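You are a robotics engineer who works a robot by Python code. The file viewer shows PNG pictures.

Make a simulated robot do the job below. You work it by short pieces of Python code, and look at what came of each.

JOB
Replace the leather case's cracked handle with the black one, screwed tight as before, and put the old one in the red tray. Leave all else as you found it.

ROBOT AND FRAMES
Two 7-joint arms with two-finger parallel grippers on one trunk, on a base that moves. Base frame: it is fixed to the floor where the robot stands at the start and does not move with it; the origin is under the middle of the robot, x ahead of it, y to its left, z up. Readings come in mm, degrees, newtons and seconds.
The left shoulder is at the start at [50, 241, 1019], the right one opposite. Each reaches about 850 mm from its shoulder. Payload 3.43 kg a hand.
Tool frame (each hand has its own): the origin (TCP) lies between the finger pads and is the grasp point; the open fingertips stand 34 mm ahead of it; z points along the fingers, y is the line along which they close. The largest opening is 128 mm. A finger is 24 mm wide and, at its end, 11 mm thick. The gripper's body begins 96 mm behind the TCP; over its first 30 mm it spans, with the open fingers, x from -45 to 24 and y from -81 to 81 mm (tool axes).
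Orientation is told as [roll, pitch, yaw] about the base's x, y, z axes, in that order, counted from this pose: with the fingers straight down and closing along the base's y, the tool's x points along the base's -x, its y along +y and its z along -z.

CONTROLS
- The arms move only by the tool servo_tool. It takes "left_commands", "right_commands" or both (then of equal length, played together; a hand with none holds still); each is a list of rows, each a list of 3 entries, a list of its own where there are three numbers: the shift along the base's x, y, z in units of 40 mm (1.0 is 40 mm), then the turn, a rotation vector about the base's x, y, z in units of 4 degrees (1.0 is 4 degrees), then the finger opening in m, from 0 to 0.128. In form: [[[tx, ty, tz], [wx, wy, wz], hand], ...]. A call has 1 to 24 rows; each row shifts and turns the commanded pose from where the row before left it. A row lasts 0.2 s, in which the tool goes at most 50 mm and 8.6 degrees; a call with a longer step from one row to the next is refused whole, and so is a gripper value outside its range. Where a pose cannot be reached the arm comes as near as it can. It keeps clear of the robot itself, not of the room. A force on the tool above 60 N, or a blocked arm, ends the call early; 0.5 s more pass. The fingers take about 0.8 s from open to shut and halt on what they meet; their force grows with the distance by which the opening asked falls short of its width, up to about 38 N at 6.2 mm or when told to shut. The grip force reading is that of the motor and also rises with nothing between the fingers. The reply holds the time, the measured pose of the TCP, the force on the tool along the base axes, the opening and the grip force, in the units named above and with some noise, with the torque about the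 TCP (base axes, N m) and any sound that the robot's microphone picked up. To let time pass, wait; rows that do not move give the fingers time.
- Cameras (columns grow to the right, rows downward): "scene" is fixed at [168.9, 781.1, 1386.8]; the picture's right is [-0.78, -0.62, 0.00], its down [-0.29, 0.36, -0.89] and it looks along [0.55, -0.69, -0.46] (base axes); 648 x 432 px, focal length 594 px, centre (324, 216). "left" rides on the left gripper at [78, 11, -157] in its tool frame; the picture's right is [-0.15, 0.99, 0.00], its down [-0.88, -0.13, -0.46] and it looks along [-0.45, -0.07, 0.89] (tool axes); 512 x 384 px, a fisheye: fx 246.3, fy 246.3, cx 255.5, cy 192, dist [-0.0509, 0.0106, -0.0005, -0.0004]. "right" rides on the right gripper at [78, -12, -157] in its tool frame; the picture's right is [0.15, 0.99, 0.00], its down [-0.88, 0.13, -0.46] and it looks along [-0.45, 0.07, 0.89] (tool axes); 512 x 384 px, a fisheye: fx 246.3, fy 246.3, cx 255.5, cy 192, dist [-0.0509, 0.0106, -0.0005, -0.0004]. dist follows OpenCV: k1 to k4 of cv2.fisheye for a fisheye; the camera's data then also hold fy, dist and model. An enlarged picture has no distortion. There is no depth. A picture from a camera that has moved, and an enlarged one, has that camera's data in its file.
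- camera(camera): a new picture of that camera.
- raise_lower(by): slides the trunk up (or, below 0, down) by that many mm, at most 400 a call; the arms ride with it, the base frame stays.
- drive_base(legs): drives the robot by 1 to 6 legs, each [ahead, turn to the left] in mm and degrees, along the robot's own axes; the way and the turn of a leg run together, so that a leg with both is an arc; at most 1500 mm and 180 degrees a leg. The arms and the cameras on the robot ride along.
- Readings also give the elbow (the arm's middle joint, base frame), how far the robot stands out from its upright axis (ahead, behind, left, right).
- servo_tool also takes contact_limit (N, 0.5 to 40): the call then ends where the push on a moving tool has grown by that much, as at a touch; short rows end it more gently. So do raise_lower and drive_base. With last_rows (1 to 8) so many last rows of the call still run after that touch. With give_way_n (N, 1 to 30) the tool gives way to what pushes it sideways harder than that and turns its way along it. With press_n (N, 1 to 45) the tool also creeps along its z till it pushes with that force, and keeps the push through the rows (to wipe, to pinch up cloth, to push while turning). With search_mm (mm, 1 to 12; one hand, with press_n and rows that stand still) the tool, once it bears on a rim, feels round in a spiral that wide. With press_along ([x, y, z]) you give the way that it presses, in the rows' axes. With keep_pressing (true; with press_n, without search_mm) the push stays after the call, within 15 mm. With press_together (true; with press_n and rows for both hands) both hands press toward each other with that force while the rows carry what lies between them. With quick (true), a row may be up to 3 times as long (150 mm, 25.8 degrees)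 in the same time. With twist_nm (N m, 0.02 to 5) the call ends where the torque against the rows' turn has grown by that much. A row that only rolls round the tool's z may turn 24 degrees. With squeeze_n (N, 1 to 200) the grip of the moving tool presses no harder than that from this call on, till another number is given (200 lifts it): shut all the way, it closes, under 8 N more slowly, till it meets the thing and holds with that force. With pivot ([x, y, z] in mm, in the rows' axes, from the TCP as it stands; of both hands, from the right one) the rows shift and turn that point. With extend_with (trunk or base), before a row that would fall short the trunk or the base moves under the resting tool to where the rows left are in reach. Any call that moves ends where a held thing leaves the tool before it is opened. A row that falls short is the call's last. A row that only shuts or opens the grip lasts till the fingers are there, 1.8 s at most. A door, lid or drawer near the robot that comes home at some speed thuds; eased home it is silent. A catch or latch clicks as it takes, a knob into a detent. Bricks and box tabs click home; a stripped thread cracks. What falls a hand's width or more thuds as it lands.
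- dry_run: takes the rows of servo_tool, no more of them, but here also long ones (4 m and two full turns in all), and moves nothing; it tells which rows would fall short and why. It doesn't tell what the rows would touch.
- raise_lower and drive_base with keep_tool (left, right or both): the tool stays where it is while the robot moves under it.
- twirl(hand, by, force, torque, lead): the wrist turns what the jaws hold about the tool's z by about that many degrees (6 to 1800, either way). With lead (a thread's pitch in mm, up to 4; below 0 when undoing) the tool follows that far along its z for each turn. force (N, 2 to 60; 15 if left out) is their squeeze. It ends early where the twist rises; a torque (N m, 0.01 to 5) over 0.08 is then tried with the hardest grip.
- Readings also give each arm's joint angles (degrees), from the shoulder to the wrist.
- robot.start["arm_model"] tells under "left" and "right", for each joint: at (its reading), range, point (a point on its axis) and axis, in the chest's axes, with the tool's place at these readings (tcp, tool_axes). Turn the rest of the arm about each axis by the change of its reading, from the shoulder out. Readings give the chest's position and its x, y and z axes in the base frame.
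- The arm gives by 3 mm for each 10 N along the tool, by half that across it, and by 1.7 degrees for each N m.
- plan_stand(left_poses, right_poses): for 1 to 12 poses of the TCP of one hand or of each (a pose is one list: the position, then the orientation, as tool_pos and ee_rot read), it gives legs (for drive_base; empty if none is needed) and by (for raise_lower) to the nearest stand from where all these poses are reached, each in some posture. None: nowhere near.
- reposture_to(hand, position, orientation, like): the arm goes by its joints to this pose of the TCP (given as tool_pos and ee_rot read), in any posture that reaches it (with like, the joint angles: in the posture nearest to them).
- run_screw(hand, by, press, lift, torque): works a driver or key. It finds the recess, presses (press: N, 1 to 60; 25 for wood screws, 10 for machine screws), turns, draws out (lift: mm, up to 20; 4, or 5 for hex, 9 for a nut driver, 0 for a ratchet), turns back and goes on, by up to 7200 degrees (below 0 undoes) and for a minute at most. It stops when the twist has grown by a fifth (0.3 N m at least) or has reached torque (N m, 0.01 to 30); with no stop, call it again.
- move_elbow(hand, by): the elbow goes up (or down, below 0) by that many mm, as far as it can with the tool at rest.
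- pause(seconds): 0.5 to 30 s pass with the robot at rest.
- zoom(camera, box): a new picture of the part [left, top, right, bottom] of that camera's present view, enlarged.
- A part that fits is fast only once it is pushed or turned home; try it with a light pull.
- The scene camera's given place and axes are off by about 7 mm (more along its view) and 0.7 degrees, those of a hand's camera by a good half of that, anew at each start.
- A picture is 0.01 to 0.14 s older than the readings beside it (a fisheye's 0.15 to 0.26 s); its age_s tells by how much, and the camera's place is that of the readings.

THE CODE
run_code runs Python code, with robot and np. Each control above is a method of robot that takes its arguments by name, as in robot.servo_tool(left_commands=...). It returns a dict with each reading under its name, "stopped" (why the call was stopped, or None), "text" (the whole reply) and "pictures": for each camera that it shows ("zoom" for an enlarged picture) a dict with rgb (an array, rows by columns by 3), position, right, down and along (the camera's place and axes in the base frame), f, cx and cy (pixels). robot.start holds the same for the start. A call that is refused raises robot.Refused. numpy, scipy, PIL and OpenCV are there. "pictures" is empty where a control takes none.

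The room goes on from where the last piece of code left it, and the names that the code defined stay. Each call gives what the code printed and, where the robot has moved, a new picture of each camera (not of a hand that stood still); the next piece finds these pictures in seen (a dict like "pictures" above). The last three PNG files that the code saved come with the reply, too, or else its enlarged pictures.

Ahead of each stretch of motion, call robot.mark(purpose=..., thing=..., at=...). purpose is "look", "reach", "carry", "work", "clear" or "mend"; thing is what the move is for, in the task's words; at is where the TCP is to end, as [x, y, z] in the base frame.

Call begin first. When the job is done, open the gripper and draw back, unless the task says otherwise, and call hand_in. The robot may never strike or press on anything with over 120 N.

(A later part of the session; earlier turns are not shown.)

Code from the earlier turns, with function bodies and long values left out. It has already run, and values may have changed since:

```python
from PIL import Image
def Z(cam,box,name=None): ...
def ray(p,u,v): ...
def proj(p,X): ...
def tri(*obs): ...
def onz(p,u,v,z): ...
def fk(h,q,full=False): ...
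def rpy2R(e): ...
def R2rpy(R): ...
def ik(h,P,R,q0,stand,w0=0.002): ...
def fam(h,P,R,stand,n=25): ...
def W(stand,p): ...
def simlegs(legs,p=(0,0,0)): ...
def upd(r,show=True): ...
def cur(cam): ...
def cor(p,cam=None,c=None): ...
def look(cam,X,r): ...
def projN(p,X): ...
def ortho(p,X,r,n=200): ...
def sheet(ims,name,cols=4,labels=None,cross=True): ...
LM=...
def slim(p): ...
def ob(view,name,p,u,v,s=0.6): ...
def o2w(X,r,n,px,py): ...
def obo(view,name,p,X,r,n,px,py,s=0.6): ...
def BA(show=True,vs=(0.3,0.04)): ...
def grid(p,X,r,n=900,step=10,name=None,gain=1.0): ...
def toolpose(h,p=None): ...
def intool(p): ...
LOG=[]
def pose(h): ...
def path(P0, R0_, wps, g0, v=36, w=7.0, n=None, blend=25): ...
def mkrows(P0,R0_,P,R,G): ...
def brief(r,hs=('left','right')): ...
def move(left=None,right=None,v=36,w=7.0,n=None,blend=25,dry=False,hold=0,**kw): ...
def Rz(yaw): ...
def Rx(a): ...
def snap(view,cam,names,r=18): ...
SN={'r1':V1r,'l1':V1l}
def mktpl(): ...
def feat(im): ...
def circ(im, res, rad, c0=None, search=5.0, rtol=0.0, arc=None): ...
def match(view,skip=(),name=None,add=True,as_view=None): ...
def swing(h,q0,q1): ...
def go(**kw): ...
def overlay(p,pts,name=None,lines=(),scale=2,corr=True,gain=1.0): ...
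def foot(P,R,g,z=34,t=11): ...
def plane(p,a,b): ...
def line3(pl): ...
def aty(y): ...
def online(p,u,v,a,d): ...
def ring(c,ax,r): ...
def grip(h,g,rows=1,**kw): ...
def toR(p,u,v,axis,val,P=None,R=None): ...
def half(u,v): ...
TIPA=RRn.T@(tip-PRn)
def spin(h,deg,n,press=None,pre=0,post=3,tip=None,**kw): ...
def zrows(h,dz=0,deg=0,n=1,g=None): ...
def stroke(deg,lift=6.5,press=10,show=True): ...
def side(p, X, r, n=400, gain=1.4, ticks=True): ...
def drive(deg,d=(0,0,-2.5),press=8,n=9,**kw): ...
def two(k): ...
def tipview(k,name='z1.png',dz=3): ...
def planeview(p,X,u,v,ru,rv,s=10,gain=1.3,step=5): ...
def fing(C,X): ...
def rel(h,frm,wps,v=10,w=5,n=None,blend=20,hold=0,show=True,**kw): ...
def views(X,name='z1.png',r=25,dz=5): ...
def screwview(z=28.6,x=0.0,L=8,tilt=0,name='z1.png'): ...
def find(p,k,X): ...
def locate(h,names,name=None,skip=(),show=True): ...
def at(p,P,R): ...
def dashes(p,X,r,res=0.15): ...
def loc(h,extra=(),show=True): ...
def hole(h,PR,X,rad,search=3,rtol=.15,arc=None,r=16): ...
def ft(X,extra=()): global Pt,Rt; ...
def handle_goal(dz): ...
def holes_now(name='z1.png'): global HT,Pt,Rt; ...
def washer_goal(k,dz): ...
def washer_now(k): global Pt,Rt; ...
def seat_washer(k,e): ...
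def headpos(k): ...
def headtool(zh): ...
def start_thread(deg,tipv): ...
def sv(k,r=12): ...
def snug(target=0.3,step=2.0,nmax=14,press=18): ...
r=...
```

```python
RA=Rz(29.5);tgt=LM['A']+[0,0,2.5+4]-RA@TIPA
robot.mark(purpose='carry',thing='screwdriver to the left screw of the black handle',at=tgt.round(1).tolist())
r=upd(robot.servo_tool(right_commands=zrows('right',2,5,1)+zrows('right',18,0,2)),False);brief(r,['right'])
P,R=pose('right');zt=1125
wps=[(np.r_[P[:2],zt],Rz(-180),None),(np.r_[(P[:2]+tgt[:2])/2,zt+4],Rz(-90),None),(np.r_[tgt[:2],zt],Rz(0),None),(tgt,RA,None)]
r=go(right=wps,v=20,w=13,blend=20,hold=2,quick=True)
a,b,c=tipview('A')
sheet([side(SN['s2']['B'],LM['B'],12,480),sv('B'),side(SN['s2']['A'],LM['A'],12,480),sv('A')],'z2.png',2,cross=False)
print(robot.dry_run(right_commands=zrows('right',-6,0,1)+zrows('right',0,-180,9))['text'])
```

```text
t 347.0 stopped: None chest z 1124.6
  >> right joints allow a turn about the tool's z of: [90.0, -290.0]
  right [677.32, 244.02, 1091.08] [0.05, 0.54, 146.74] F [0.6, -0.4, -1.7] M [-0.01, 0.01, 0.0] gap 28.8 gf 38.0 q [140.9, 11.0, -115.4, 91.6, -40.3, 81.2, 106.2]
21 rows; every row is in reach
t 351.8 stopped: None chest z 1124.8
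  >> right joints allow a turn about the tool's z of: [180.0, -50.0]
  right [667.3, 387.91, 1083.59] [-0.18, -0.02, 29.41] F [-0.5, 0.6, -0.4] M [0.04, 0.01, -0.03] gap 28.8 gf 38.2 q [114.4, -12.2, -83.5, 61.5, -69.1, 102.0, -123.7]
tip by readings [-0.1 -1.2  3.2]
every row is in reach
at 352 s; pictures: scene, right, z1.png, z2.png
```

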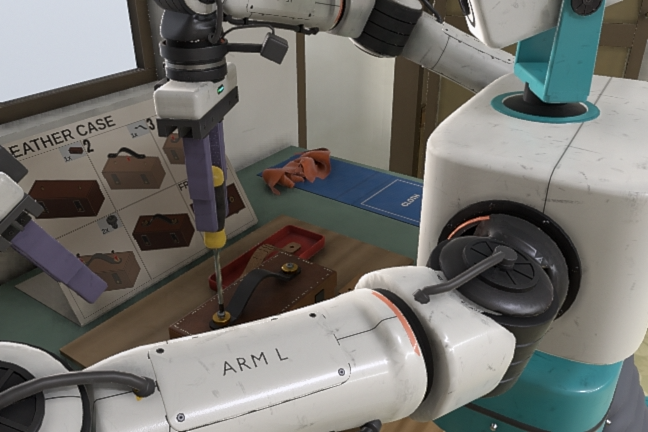

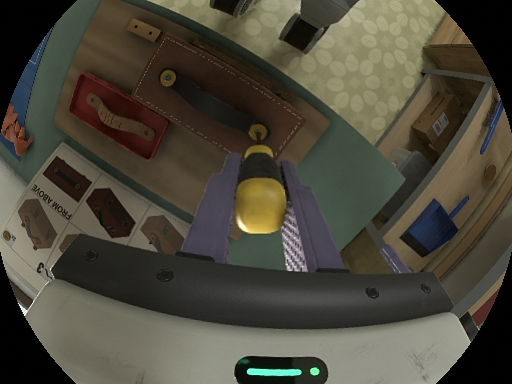

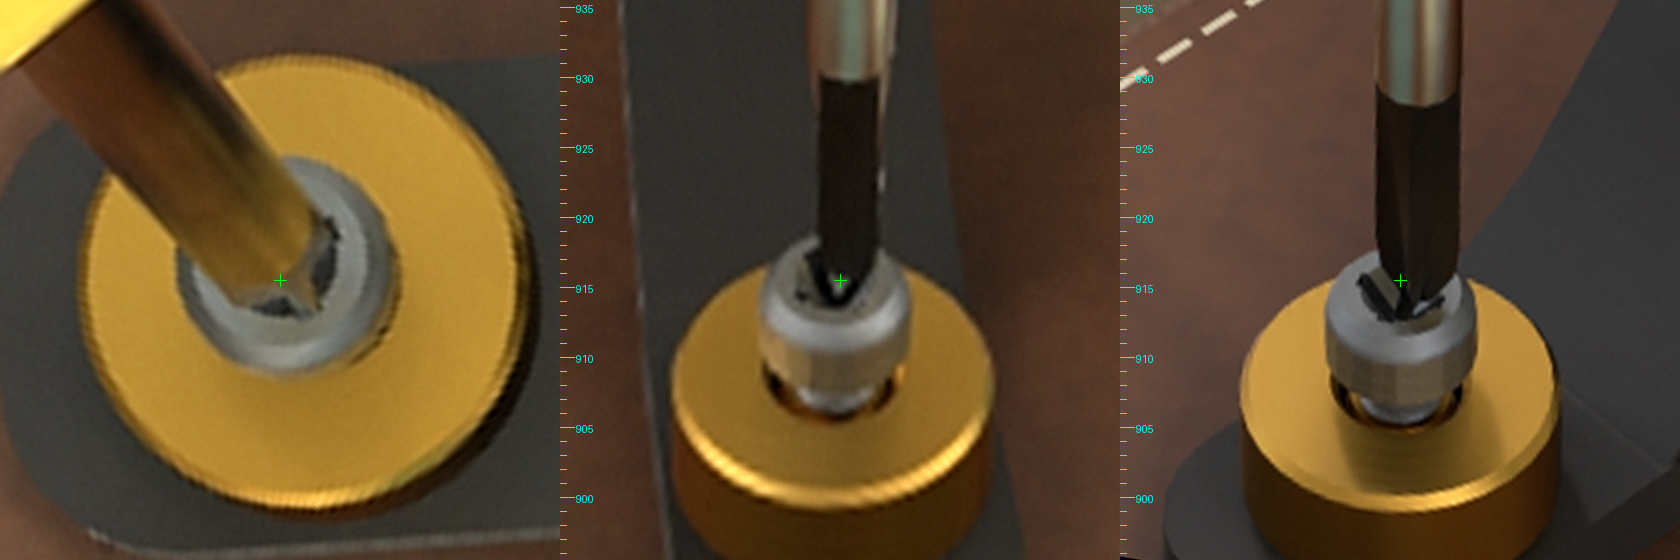

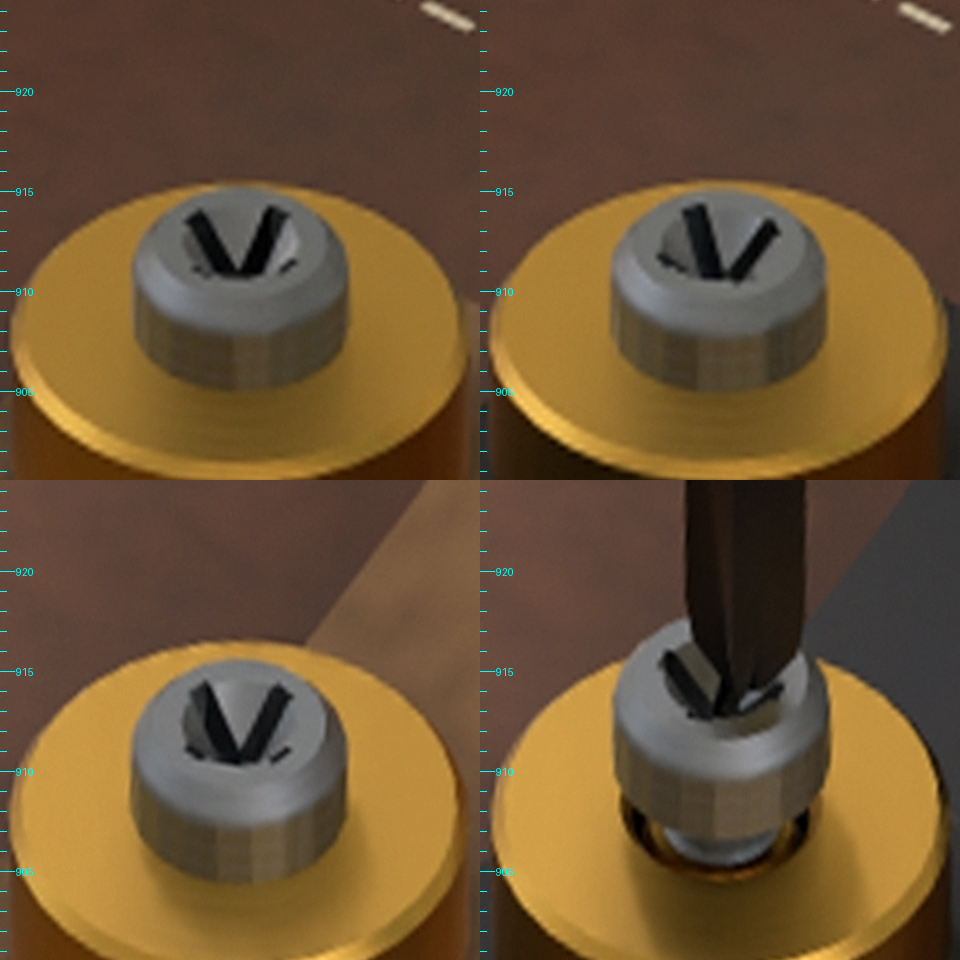

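```python
Pr,Rr_=loc('right');Image.fromarray(np.clip(ortho(at(look('right',LM['B'],10),Pr,Rr_),LM['B'],8,480)*1.5,0,255).astype(np.uint8)).save('z3.png')
robot.mark(purpose='work',thing='tighten the left screw of the black handle',at=[668.3,388.5,1078])
ims=[side(SN['s2']['A'],LM['A'],12,480)]
r=drive(-165,(0.8,0.7,-1.5),twist_nm=0.15);ims+=[sv('A')]
assert not r['stopped']
r=stroke(-180,lift=7.5);ims+=[sv('A')]
r=drive(-180,(0,0,-4),twist_nm=0.15);ims+=[sv('A')]
assert not r['stopped']
r=stroke(-180,lift=7.5);ims+=[sv('A')]
sheet(ims,'z2.png',3,cross=False);tipview('A');
```

```text
loc [-0.35, 0.06, -0.06, 0.06, 0.09, -0.17] n 128 med 0.06 bad 7 {}
t 354.8 stopped: None chest z 1124.8
  >> right joints allow a turn about the tool's z of: [50.0, -210.0]
  right [669.29, 389.13, 1079.15] [-0.45, 0.12, -135.48] F [-0.1, 0.2, 6.7] M [0.0, -0.02, 0.01] gap 28.8 gf 38.1 q [124.0, -12.1, -98.4, 61.9, -53.3, 92.5, 36.2]
t 357.5 stopped: None chest z 1124.7
  >> right joints allow a turn about the tool's z of: [190.0, -30.0]
  right [667.14, 387.66, 1084.59] [0.3, 0.06, 44.4] F [-0.1, 0.4, -0.7] M [0.0, -0.04, 0.02] gap 28.8 gf 37.9 q [114.2, -12.1, -83.1, 61.2, -69.4, 102.2, -139.1]
t 360.6 stopped: None chest z 1124.7
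  >> right joints allow a turn about the tool's z of: [40.0, -210.0]
  right [667.83, 388.76, 1081.12] [-0.03, -0.02, -135.75] F [-0.1, 0.3, 7.8] M [0.09, 0.07, 0.01] gap 28.8 gf 37.9 q [124.7, -12.4, -99.5, 61.7, -52.3, 92.1, 36.0]
t 363.2 stopped: None chest z 1124.9
  >> right joints allow a turn about the tool's z of: [180.0, -30.0]
  right [667.14, 390.54, 1084.36] [-0.35, 0.13, 44.5] F [-0.6, -0.1, -0.5] M [0.02, 0.0, 0.0] gap 28.8 gf 38.1 q [114.7, -12.6, -83.9, 60.8, -68.9, 102.1, -139.3]
tip by readings [-0.1  1.1  4. ]
at 363 s; pictures: scene, right, z3.png, z2.png, z1.png
```

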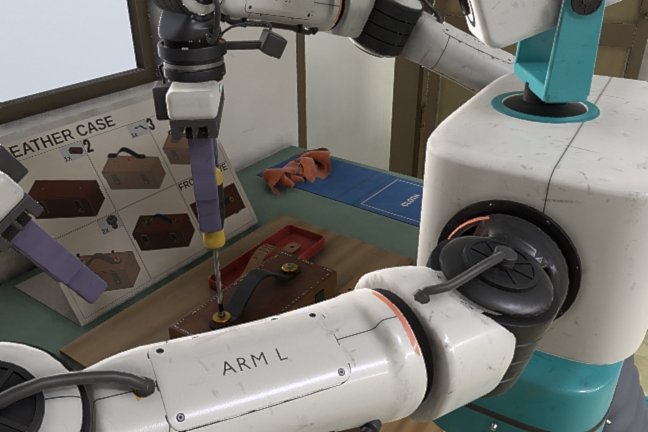

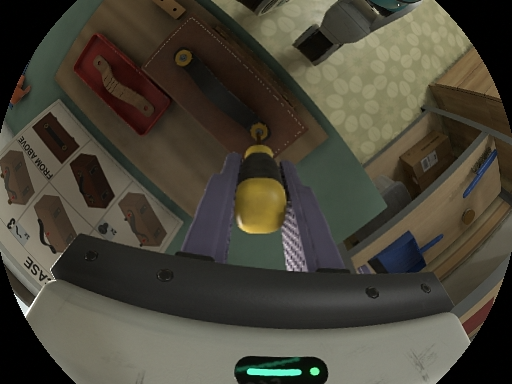

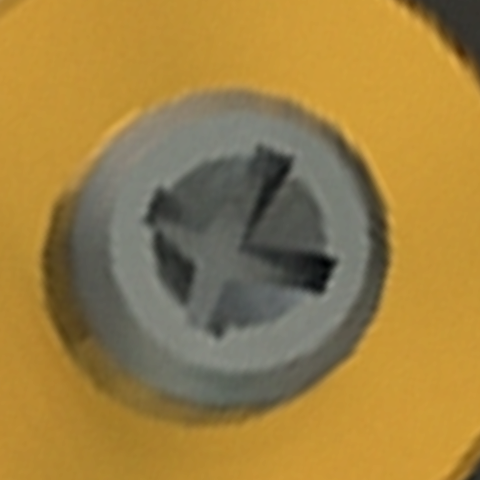

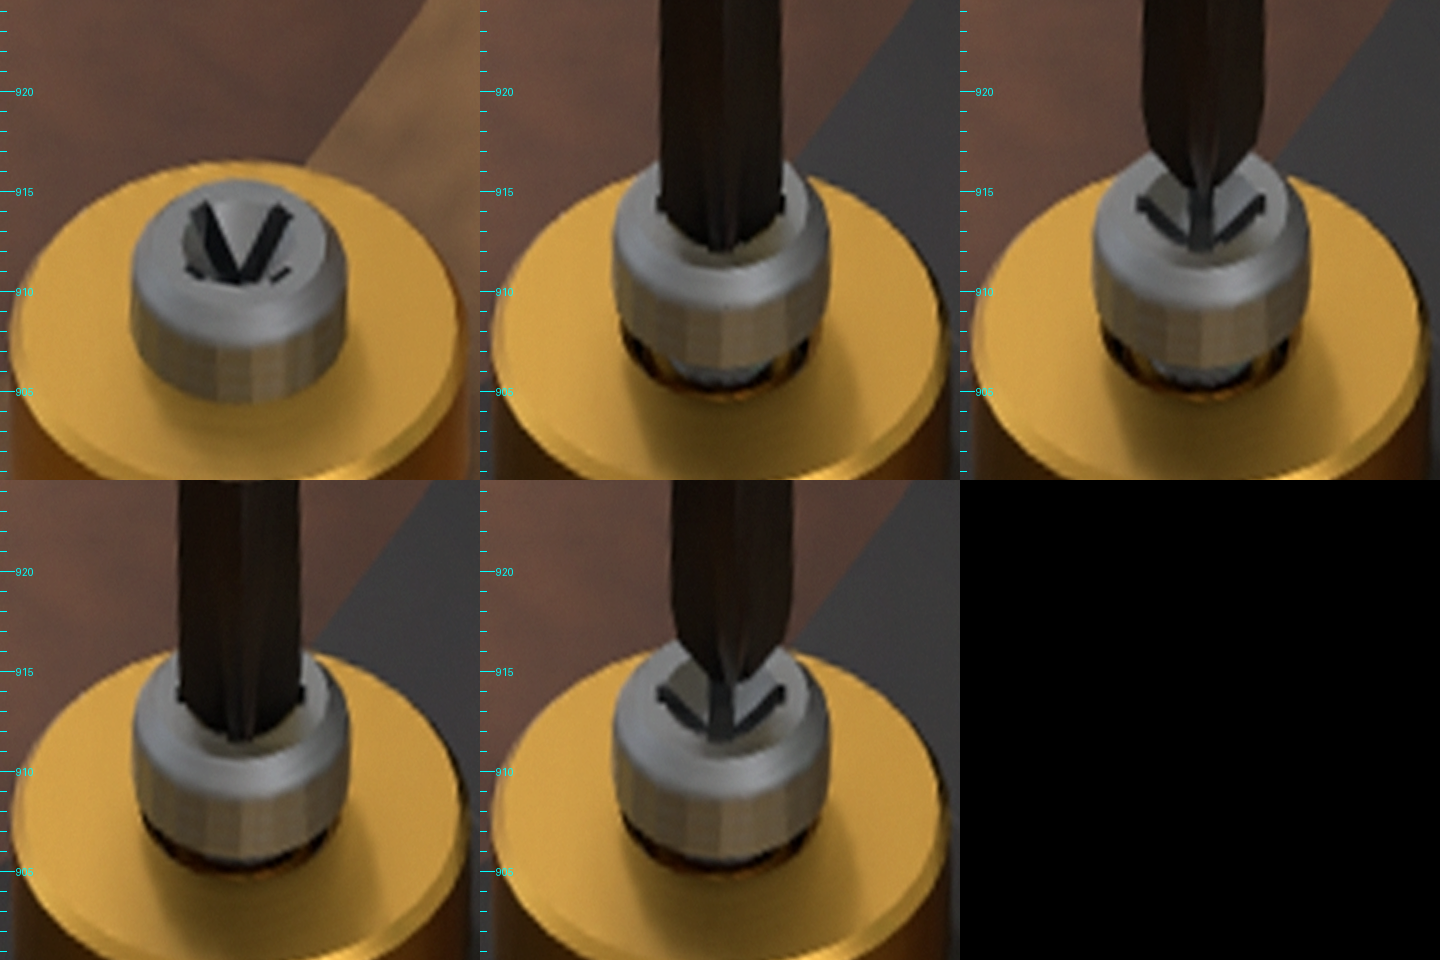

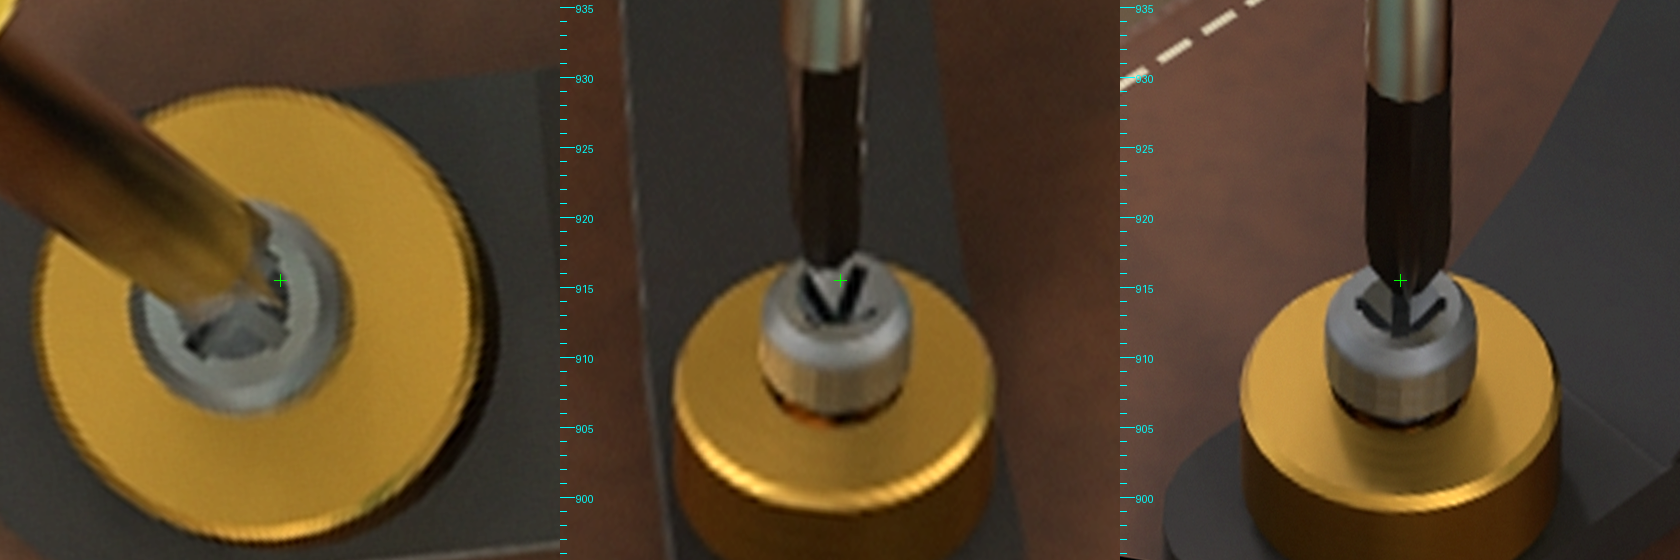

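```python
ims=[side(SN['s2']['A'],LM['A'],12,480)]
r=drive(-180,(-0.3,0.7,-4),twist_nm=0.15);ims+=[sv('A')]
assert not r['stopped']
r=stroke(-180,lift=7.5);ims+=[sv('A')]
r=drive(-180,(0,0,-4),n=11,twist_nm=0.15);ims+=[sv('A')]
assert not r['stopped']
r=upd(robot.servo_tool(right_commands=zrows('right',7.5,0,2)+zrows('right',0,90,5)),False);brief(r,['right']);ims+=[sv('A')]
sheet(ims,'z2.png',3,cross=False);tipview('A');
```

```text
t 366.1 stopped: None chest z 1125.0
  >> right joints allow a turn about the tool's z of: [30.0, -210.0]
  right [667.09, 387.84, 1078.95] [-0.31, 0.29, -135.56] F [-0.7, -1.0, 7.4] M [-0.01, 0.11, 0.03] gap 28.8 gf 38.5 q [125.3, -12.2, -100.3, 62.3, -51.4, 91.2, 35.7]
t 368.8 stopped: None chest z 1123.4
  >> right joints allow a turn about the tool's z of: [220.0, -30.0]
  right [668.11, 387.3, 1083.22] [0.12, -0.07, 44.34] F [0.1, 0.1, -0.1] M [0.03, 0.02, 0.03] gap 28.8 gf 37.7 q [112.7, -12.2, -80.8, 61.7, -72.0, 103.6, -138.2]
t 372.1 stopped: None chest z 1123.4
  >> right joints allow a turn about the tool's z of: [70.0, -210.0]
  right [665.83, 388.4, 1078.9] [0.22, 0.41, -135.39] F [-0.5, 0.9, 4.8] M [0.17, -0.02, -0.02] gap 28.8 gf 38.0 q [122.6, -12.1, -96.0, 62.4, -56.3, 93.7, 37.5]
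t 373.9 stopped: None chest z 1123.4
  >> right joints allow a turn about the tool's z of: [160.0, -120.0]
  right [666.27, 387.85, 1082.66] [-0.36, -0.02, -45.77] F [-0.5, 0.0, -1.0] M [-0.04, 0.01, 0.01] gap 28.8 gf 37.6 q [115.7, -12.3, -85.3, 61.0, -67.2, 101.1, -49.5]
tip by readings [-2.7 -2.1  2.3]
at 374 s; pictures: scene, right, z2.png, z1.png
```

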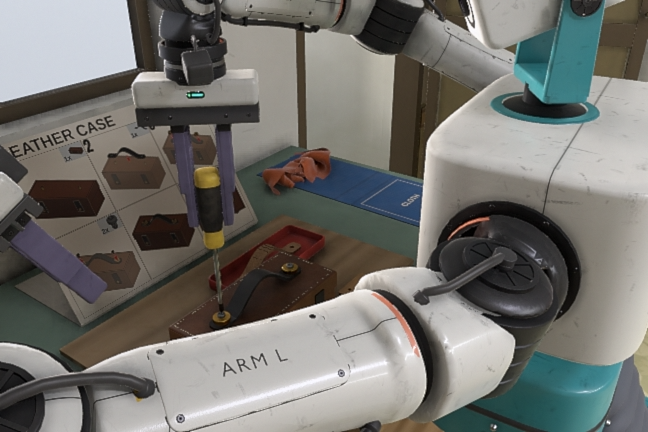

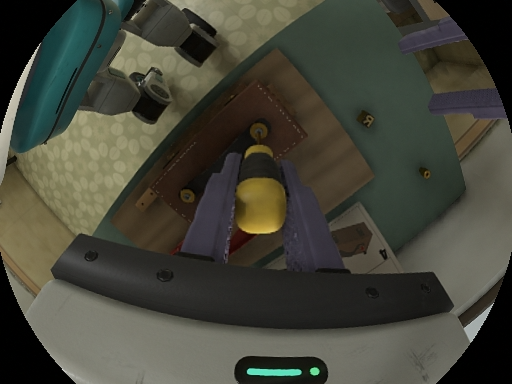

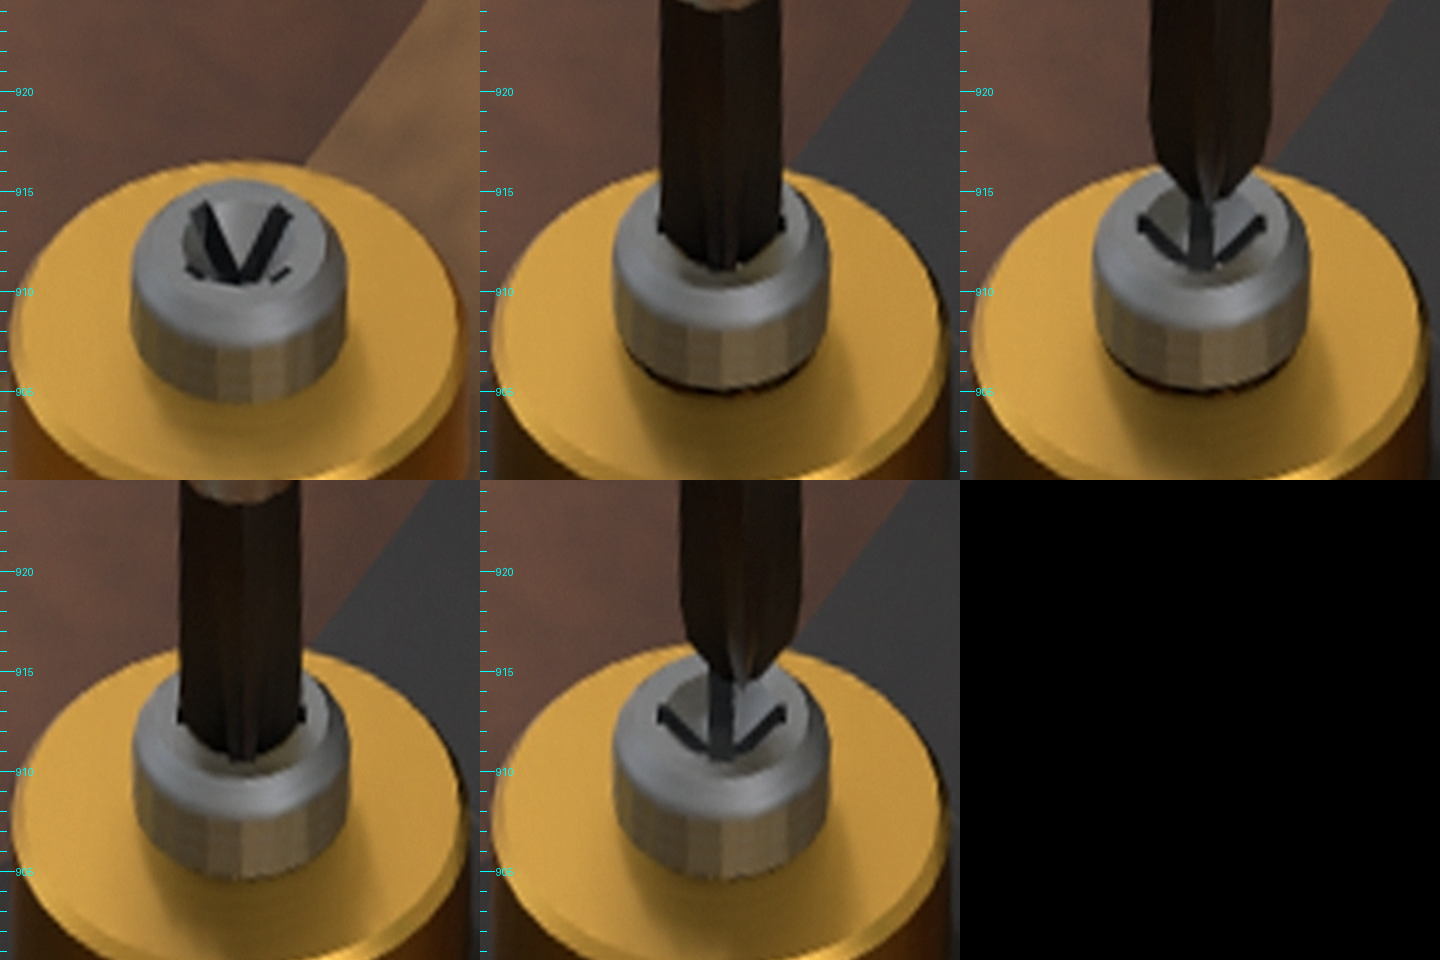

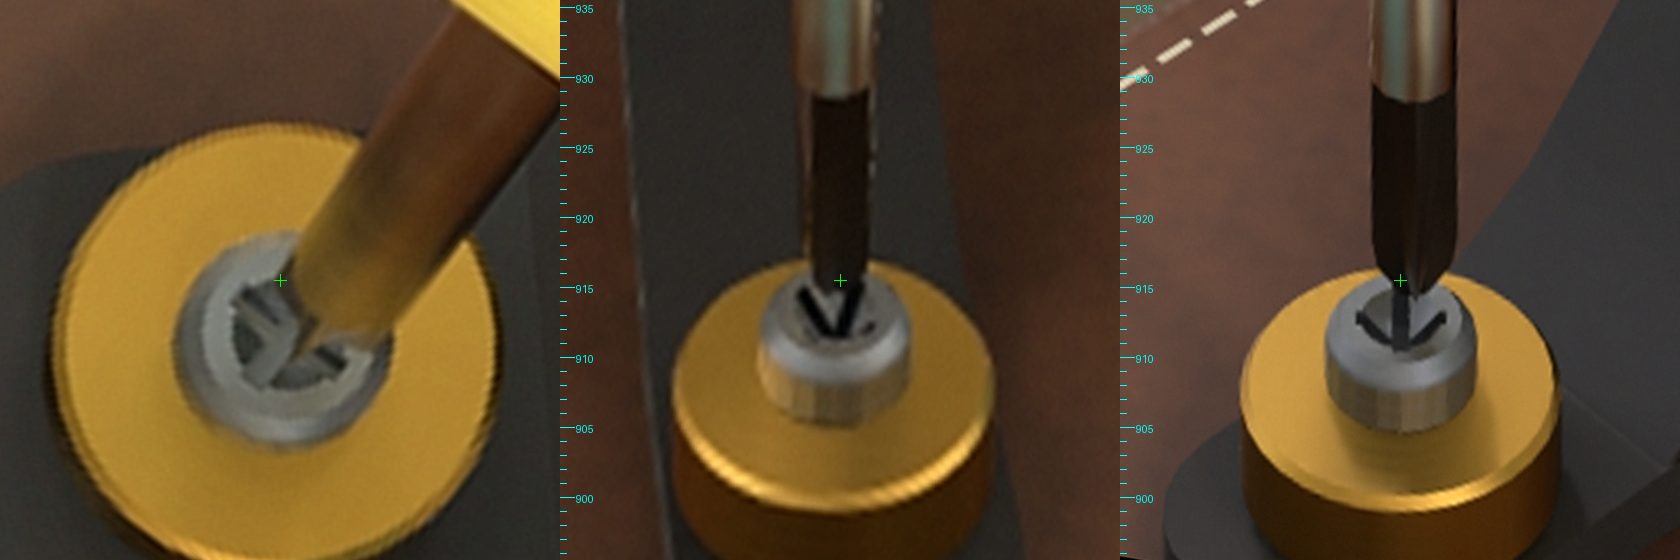

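```python
rows=[[[.3/40,.9/40,-4/40],[0,0,1.0],0.0]]+zrows('right',0,0,3)+zrows('right',0,-44,6)+zrows('right',0,-24,7)+zrows('right',0,0,1)
r=upd(robot.servo_tool(right_commands=rows,press_n=19,twist_nm=0.3,keep_pressing=True),False);brief(r,['right'])
n=0
while not r['stopped'] and r['right_moment'][2]<0.285 and n<5:
    d=float(np.clip((0.31-r['right_moment'][2])/0.011,3,14));n+=1
    r=upd(robot.servo_tool(right_commands=zrows('right',0,-d,int(np.ceil(d/3)))+zrows('right',0,0,1),press_n=20,keep_pressing=True),False);brief(r,['right'])
sheet([side(SN['s2']['A'],LM['A'],12,480),sv('A')],'z2.png',3,cross=False);tipview('A');
```

```text
t 377.7 stopped: None chest z 1123.1
  >> right joints allow a turn about the tool's z of: [120.0, -190.0]
  right [667.26, 387.43, 1078.77] [0.16, 0.87, -109.26] F [-0.2, 0.7, 17.0] M [0.06, 0.03, -0.02] gap 28.8 gf 38.2 q [118.9, -10.9, -90.8, 63.6, -61.9, 96.0, 13.6]
t 379.3 stopped: None chest z 1123.2
  >> right joints allow a turn about the tool's z of: [110.0, -200.0]
  right [666.35, 388.24, 1079.23] [0.06, 0.51, -123.27] F [-0.4, 0.2, 21.1] M [0.04, -0.01, 0.01] gap 28.8 gf 37.5 q [119.8, -11.7, -92.3, 62.4, -60.4, 95.7, 26.6]
t 381.0 stopped: None chest z 1123.1
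  >> right joints allow a turn about the tool's z of: [90.0, -210.0]
  right [668.38, 388.46, 1079.49] [-0.08, 0.22, -137.35] F [0.1, -0.3, 17.5] M [0.0, 0.04, -0.02] gap 28.8 gf 38.0 q [120.8, -12.0, -93.8, 61.8, -58.7, 95.2, 40.0]
t 382.5 stopped: None chest z 1123.1
  >> right joints allow a turn about the tool's z of: [80.0, -230.0]
  right [666.89, 389.79, 1076.95] [0.22, 0.67, -151.56] F [-0.6, -0.5, 18.3] M [0.01, -0.07, 0.0] gap 28.8 gf 38.1 q [122.1, -12.1, -95.3, 62.4, -57.2, 94.0, 54.1]
t 384.0 stopped: None chest z 1123.1
  >> right joints allow a turn about the tool's z of: [60.0, -240.0]
  right [666.98, 389.29, 1078.81] [-0.11, 0.42, -165.38] F [-0.3, 0.0, 17.2] M [0.0, -0.01, -0.01] gap 28.8 gf 37.6 q [123.1, -12.1, -96.9, 62.4, -55.4, 93.1, 67.1]
t 385.5 stopped: None chest z 1123.2
  >> right joints allow a turn about the tool's z of: [50.0, -260.0]
  right [667.45, 388.57, 1079.47] [-0.25, 0.43, -179.7] F [-0.8, -0.3, 20.0] M [-0.01, 0.02, 0.0] gap 28.8 gf 38.0 q [124.1, -12.1, -98.6, 62.4, -53.5, 92.1, 80.7]
tip by readings [ 0.   1.2 -0.9]
at 386 s; pictures: scene, right, z2.png, z1.png
```

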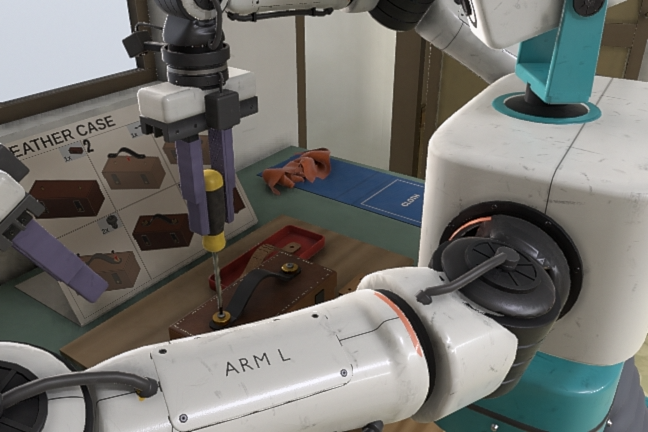

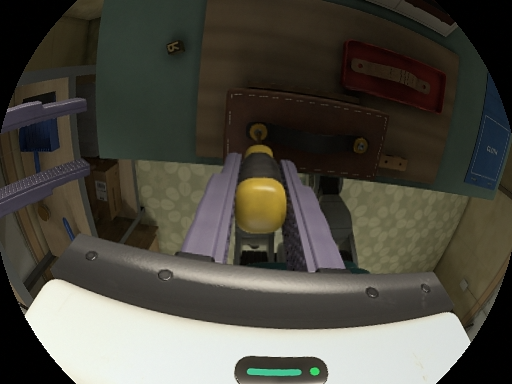

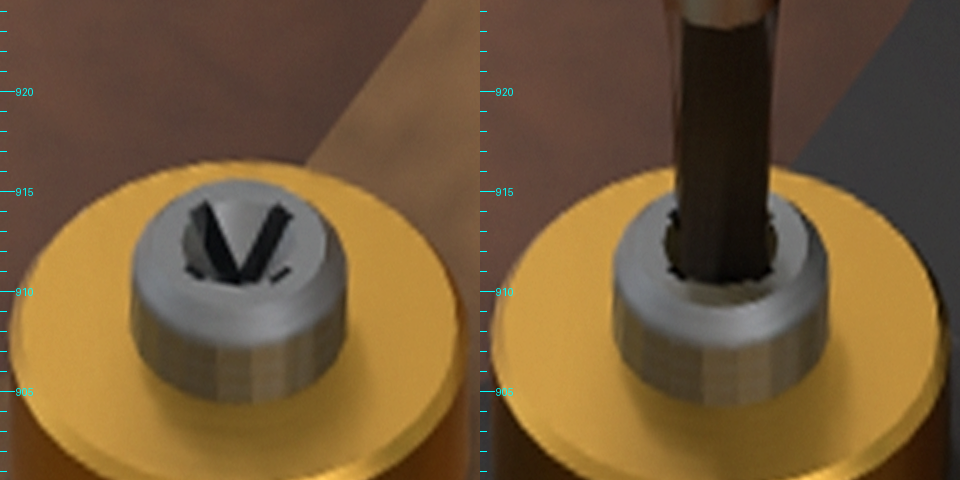

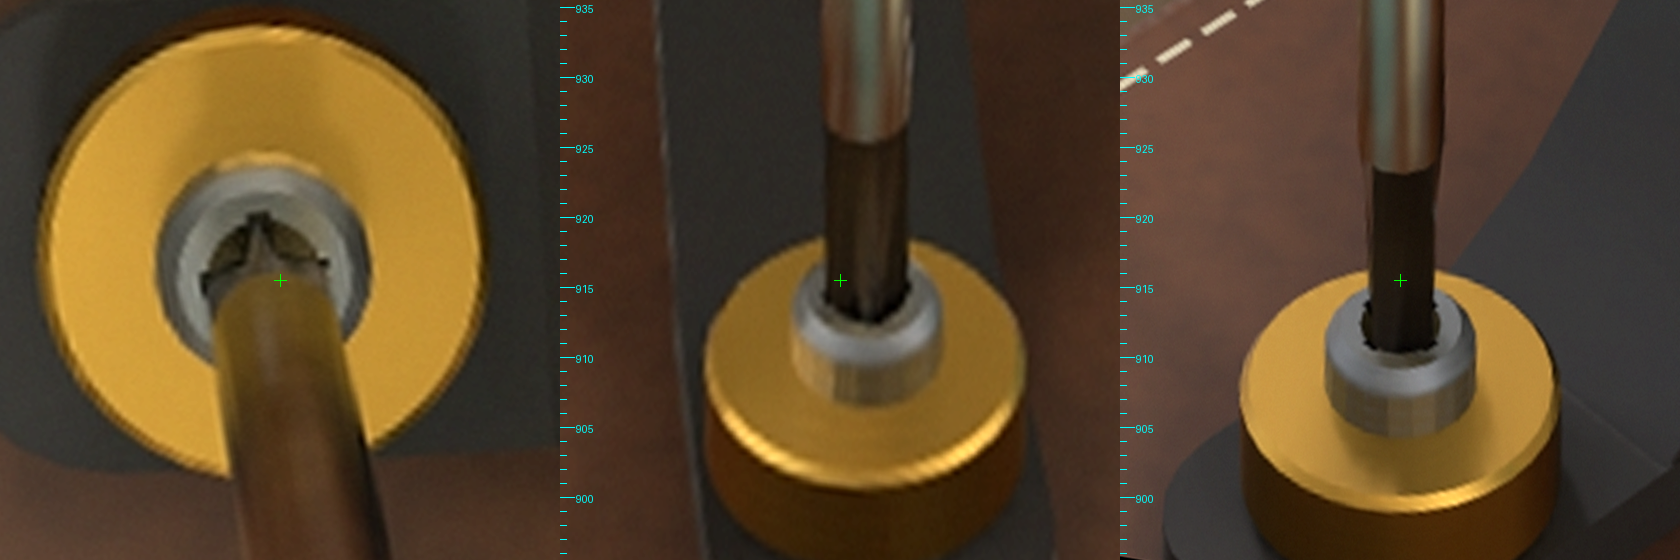

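```python
import inspect
print(pose('right'),pose('left'))
```

```text
(array([ 667.4,  388.6, 1079.5]), array([[ 1.,  0.,  0.],
       [ 0., -1.,  0.],
       [ 0., -0., -1.]])) (array([ 678.5,  570. , 1076. ]), array([[ 0. ,  1. ,  0. ],
       [ 0.9, -0. , -0.5],
       [-0.5,  0. , -0.9]]))
at 386 s; pictures: none, as the robot has not moved
```

```python
robot.mark(purpose="work",thing="left screw of the black handle",at=[667.5,388.6,1079])
r=upd(robot.servo_tool(right_commands=zrows('right',0,-24,6)+zrows('right',0,0,2),press_n=20,keep_pressing=True,twist_nm=0.3),False);brief(r,['right'])
```

```text
t 387.5 stopped: None chest z 1123.1
  >> right joints allow a turn about the tool's z of: [30.0, -280.0]
  right [667.66, 387.91, 1078.65] [-0.45, -0.18, 156.51] F [0.2, -0.4, 18.1] M [0.01, 0.0, 0.02] gap 28.8 gf 37.8 q [126.0, -12.4, -101.6, 62.2, -50.1, 90.6, 103.0]
at 388 s; pictures: scene, right
```

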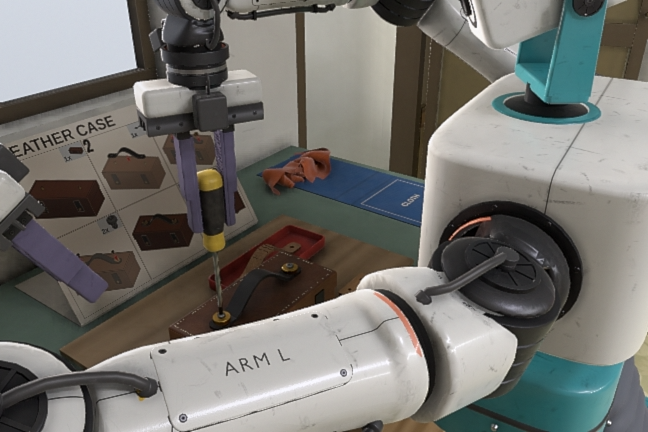

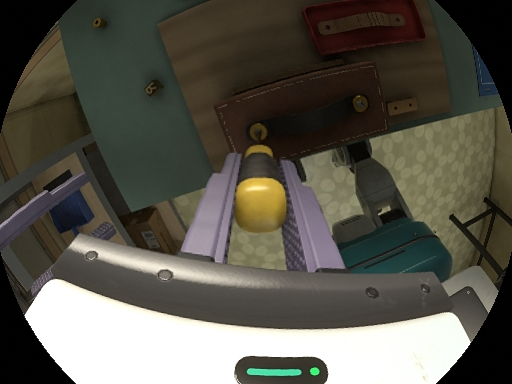

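```python
r=upd(robot.servo_tool(right_commands=zrows('right',0,-24,8)+zrows('right',0,0,2),press_n=20,keep_pressing=True,twist_nm=0.3),False);brief(r,['right'])
```

```text
t 389.7 stopped: None chest z 1123.2
  >> right joints allow a turn about the tool's z of: [10.0, -300.0]
  right [668.19, 388.59, 1078.9] [-0.35, -0.19, 132.24] F [0.3, 0.1, 20.3] M [-0.02, -0.02, 0.03] gap 28.8 gf 38.1 q [128.3, -12.9, -104.9, 62.2, -46.4, 88.9, 125.7]
at 390 s; pictures: scene, right
```

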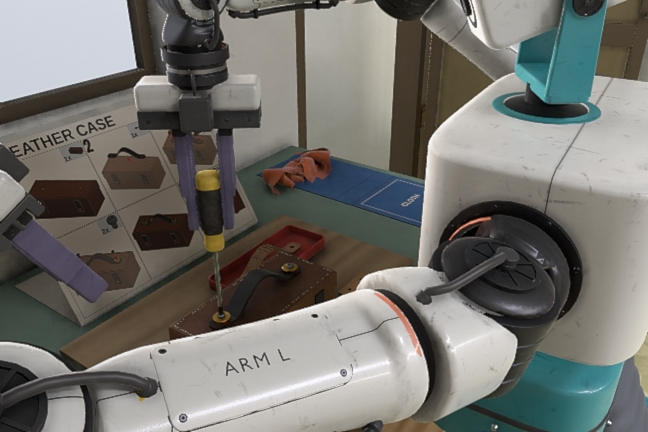

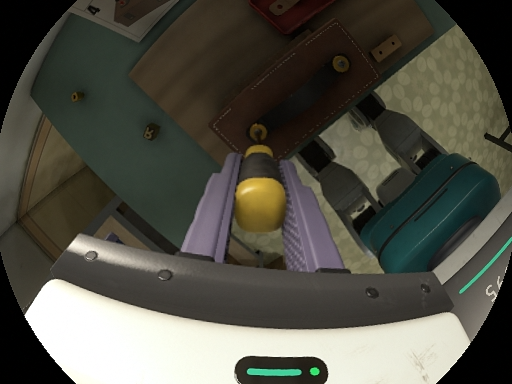

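```python
tipview('A')
sheet([side(SN['s2']['A'],LM['A'],12,480),sv('A'),side(SN['s2']['B'],LM['B'],12,480),sv('B')],'z2.png',4)
for l in LOG[-30:]:
    if l[0]=='right': print(np.round(l[1],1),np.round(R2rpy(l[2]),1),np.round(l[1]+l[2]@TIPA,1))
```

```text
tip by readings [ 0.3  1.8 -1.5]
[ 676.4  243.1 1080.5] [   0.2    0.3 -148.5] [677.  243.1 912.7]
[ 677.5  244.2 1084.4] [ 0.2  0.4 31.6] [676.8 243.9 916.6]
[ 676.9  244.1 1079.9] [   0.2    0.2 -148.4] [677.2 244.  912.1]
[ 677.1  243.  1085.4] [-0.3  0.2 31.7] [677.6 241.8 917.6]
[ 675.5  242.1 1079. ] [   0.1    0.5 -148.3] [676.3 242.8 911.2]
[ 677.7  243.5 1084.4] [ 0.1  0.1 31.5] [677.8 243.5 916.6]
[ 677.1  242.5 1078.4] [   0.     0.4 -148.5] [677.6 243.2 910.7]
[ 676.3  244.6 1082.2] [ 0.1  0.2 31.4] [676.4 244.5 914.4]
[ 677.8  243.5 1077.7] [   0.2    0.3 -142.5] [678.3 243.7 909.9]
[ 676.4  243.3 1078.4] [  0.1   0.7 168.9] [678.  243.  910.6]
[ 677.2  244.4 1079.1] [  0.2   0.5 146.1] [678.1 243.7 911.3]
[ 676.4  244.9 1078.1] [ -0.2   0.5 142.1] [677.7 245.  910.3]
[ 677.3  244.  1091.1] [  0.1   0.5 146.7] [678.4 243.6 923.3]
[ 667.3  387.9 1083.6] [-0.2 -0.  29.4] [668.2 387.3 915.8]
[ 669.3  389.1 1079.1] [  -0.4    0.1 -135.5] [668.  390.3 911.4]
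[ 667.1  387.7 1084.6] [ 0.3  0.1 44.4] [667.  388.2 916.8]
[ 667.8  388.8 1081.1] [  -0.    -0.  -135.7] [667.1 388.7 913.3]
[ 667.1  390.5 1084.4] [-0.3  0.1 44.5] [668.2 389.6 916.6]
[ 667.1  387.8 1079. ] [  -0.3    0.3 -135.6] [666.5 389.  911.2]
[ 668.1  387.3 1083.2] [ 0.1 -0.1 44.3] [668.6 387.7 915.4]
[ 665.8  388.4 1078.9] [   0.2    0.4 -135.4] [666.5 388.7 911.1]
[ 666.3  387.8 1082.7] [ -0.4  -0.  -45.8] [665.6 386.5 914.9]
[ 667.3  387.4 1078.8] [   0.2    0.9 -109.3] [668.  389.4 911. ]
[ 666.3  388.2 1079.2] [   0.1    0.5 -123.3] [666.7 389.2 911.4]
[ 668.4  388.5 1079.5] [  -0.1    0.2 -137.3] [668.1 389.1 911.7]
[ 666.9  389.8 1077. ] [   0.2    0.7 -151.6] [668.3 390.3 909.2]
[ 667.   389.3 1078.8] [  -0.1    0.4 -165.4] [667.6 390.2 911. ]
[ 667.4  388.6 1079.5] [  -0.2    0.4 -179.7] [668.3 389.7 911.7]
[ 667.7  387.9 1078.7] [ -0.4  -0.2 156.5] [667.5 389.9 910.9]
[ 668.2  388.6 1078.9] [ -0.3  -0.2 132.2] [668.6 390.3 911.1]
at 390 s; pictures: z1.png, z2.png
```

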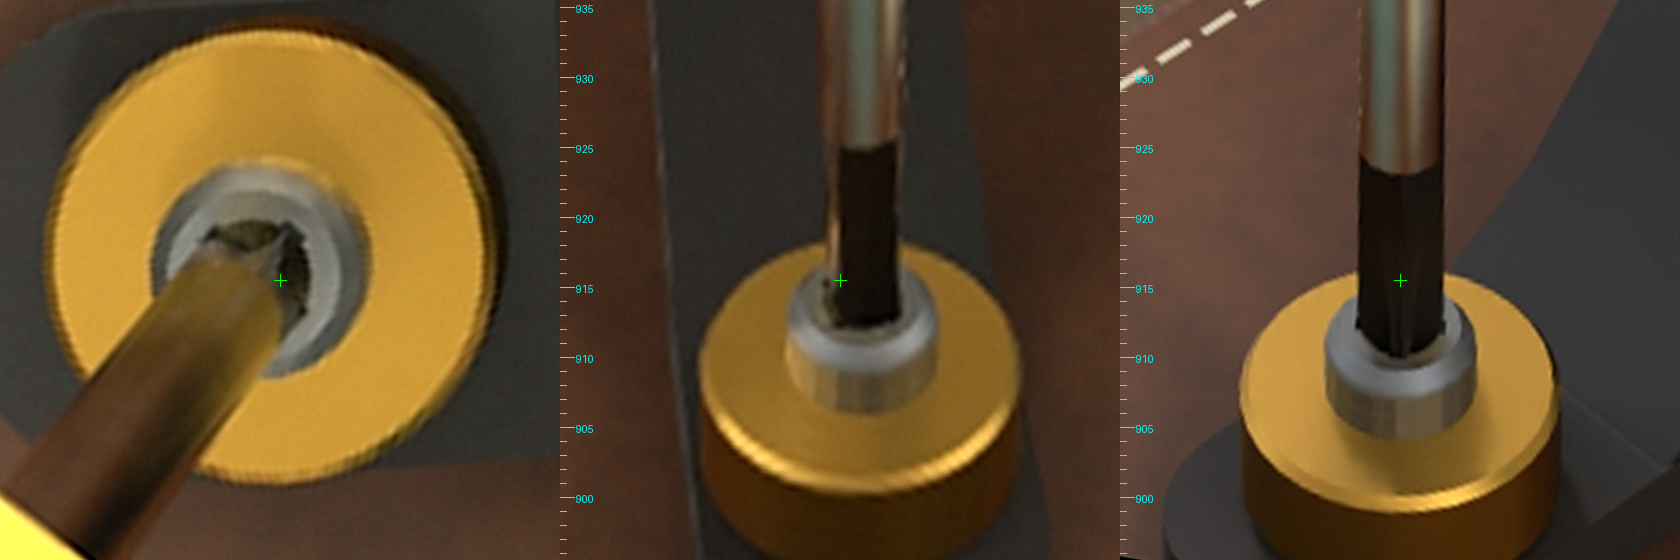

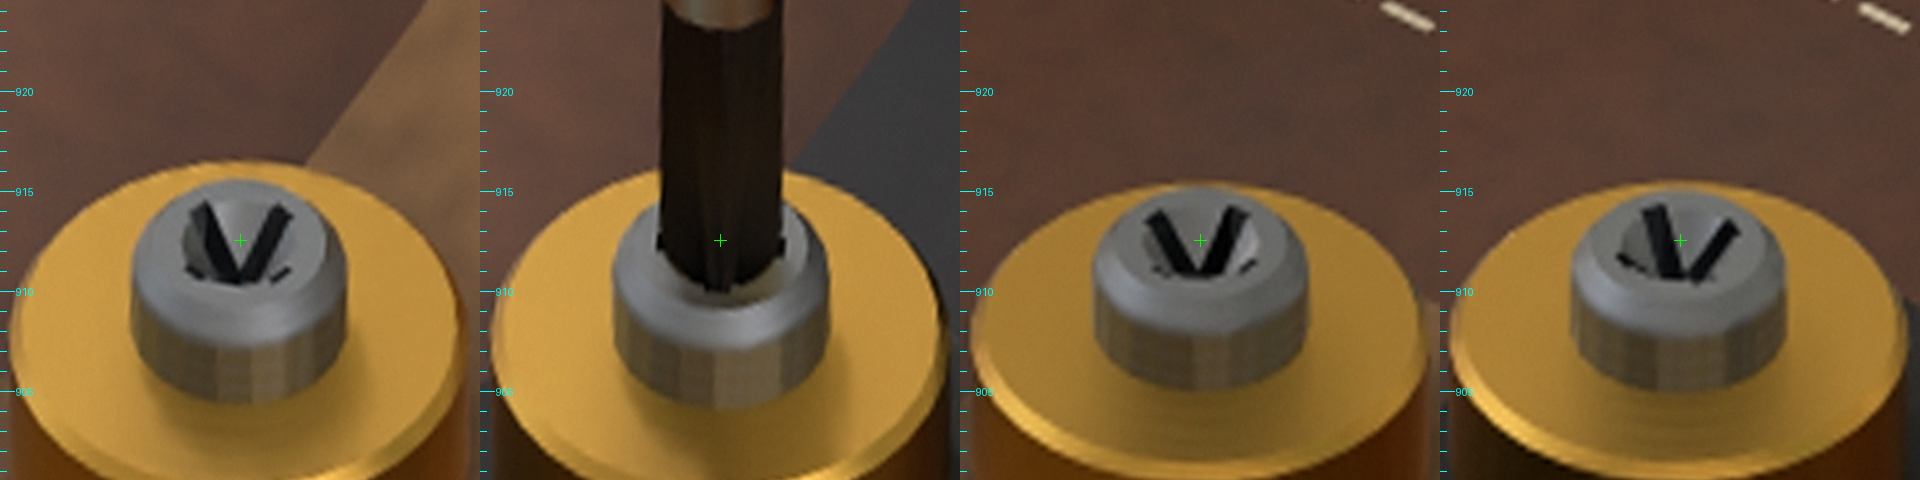

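```python
stroke(-180,lift=9.5)
tipview('A')
```

```text
t 392.4 stopped: None chest z 1122.5
  >> right joints allow a turn about the tool's z of: [190.0, -120.0]
  right [666.8, 386.52, 1079.5] [0.34, 0.42, -47.59] F [-0.5, 0.4, 2.4] M [0.25, 0.03, 0.03] gap 28.8 gf 38.2 q [113.4, -11.4, -82.9, 63.0, -70.1, 101.4, -46.2]
tip by readings [-1.6 -1.  -0.9]
at 392 s; pictures: scene, right, z1.png
```

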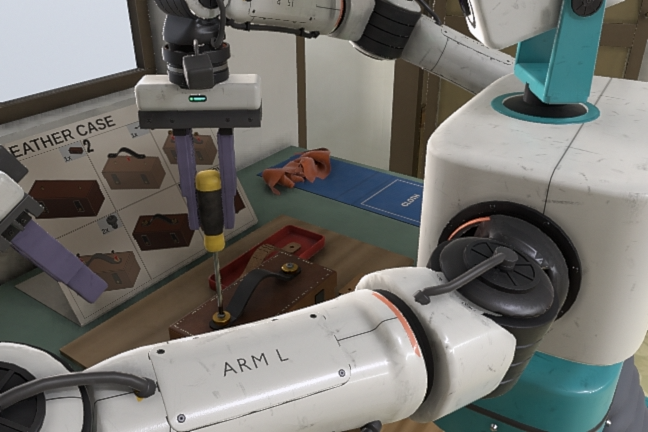

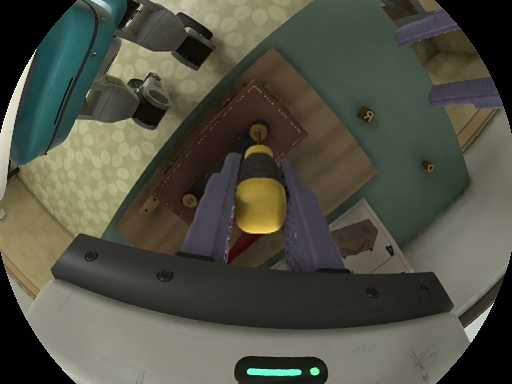

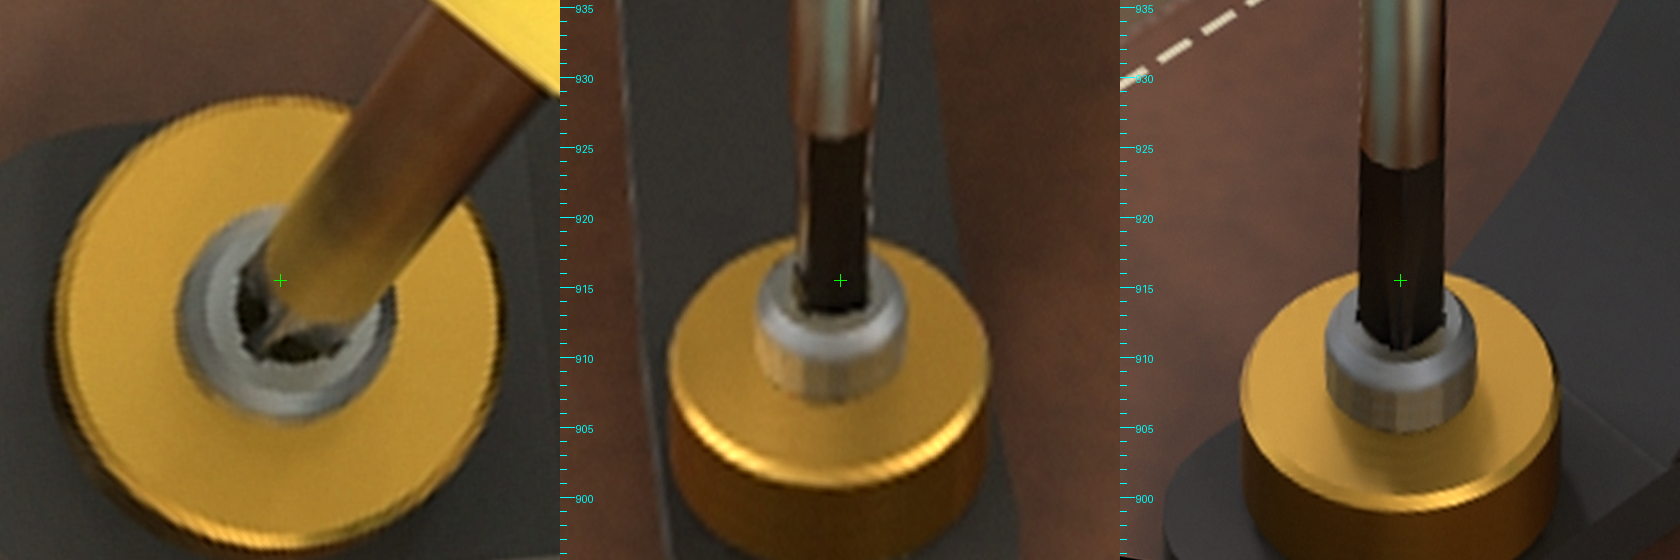

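```python
robot.mark(purpose="mend",thing="left screw of the black handle",at=[667.5,388.6,1079])
r=upd(robot.servo_tool(right_commands=zrows('right',6.5,0,2)+zrows('right',0,0,1)+zrows('right',0,90,5)),False);brief(r,['right'])
print(pose('right')[0])
sheet([side(SN['s2']['A'],LM['A'],12,480),sv('A')],'z2.png',4)
```

```text
t 394.4 stopped: None chest z 1122.7
  >> right joints allow a turn about the tool's z of: [190.0, -30.0]
  right [667.66, 388.72, 1083.57] [0.23, -0.09, 42.74] F [-0.7, -0.2, -1.2] M [0.03, -0.06, -0.02] gap 28.8 gf 37.8 q [113.7, -12.1, -82.4, 61.5, -70.3, 102.5, -137.0]
[ 667.7  388.7 1083.6]
at 394 s; pictures: scene, right, z2.png
```

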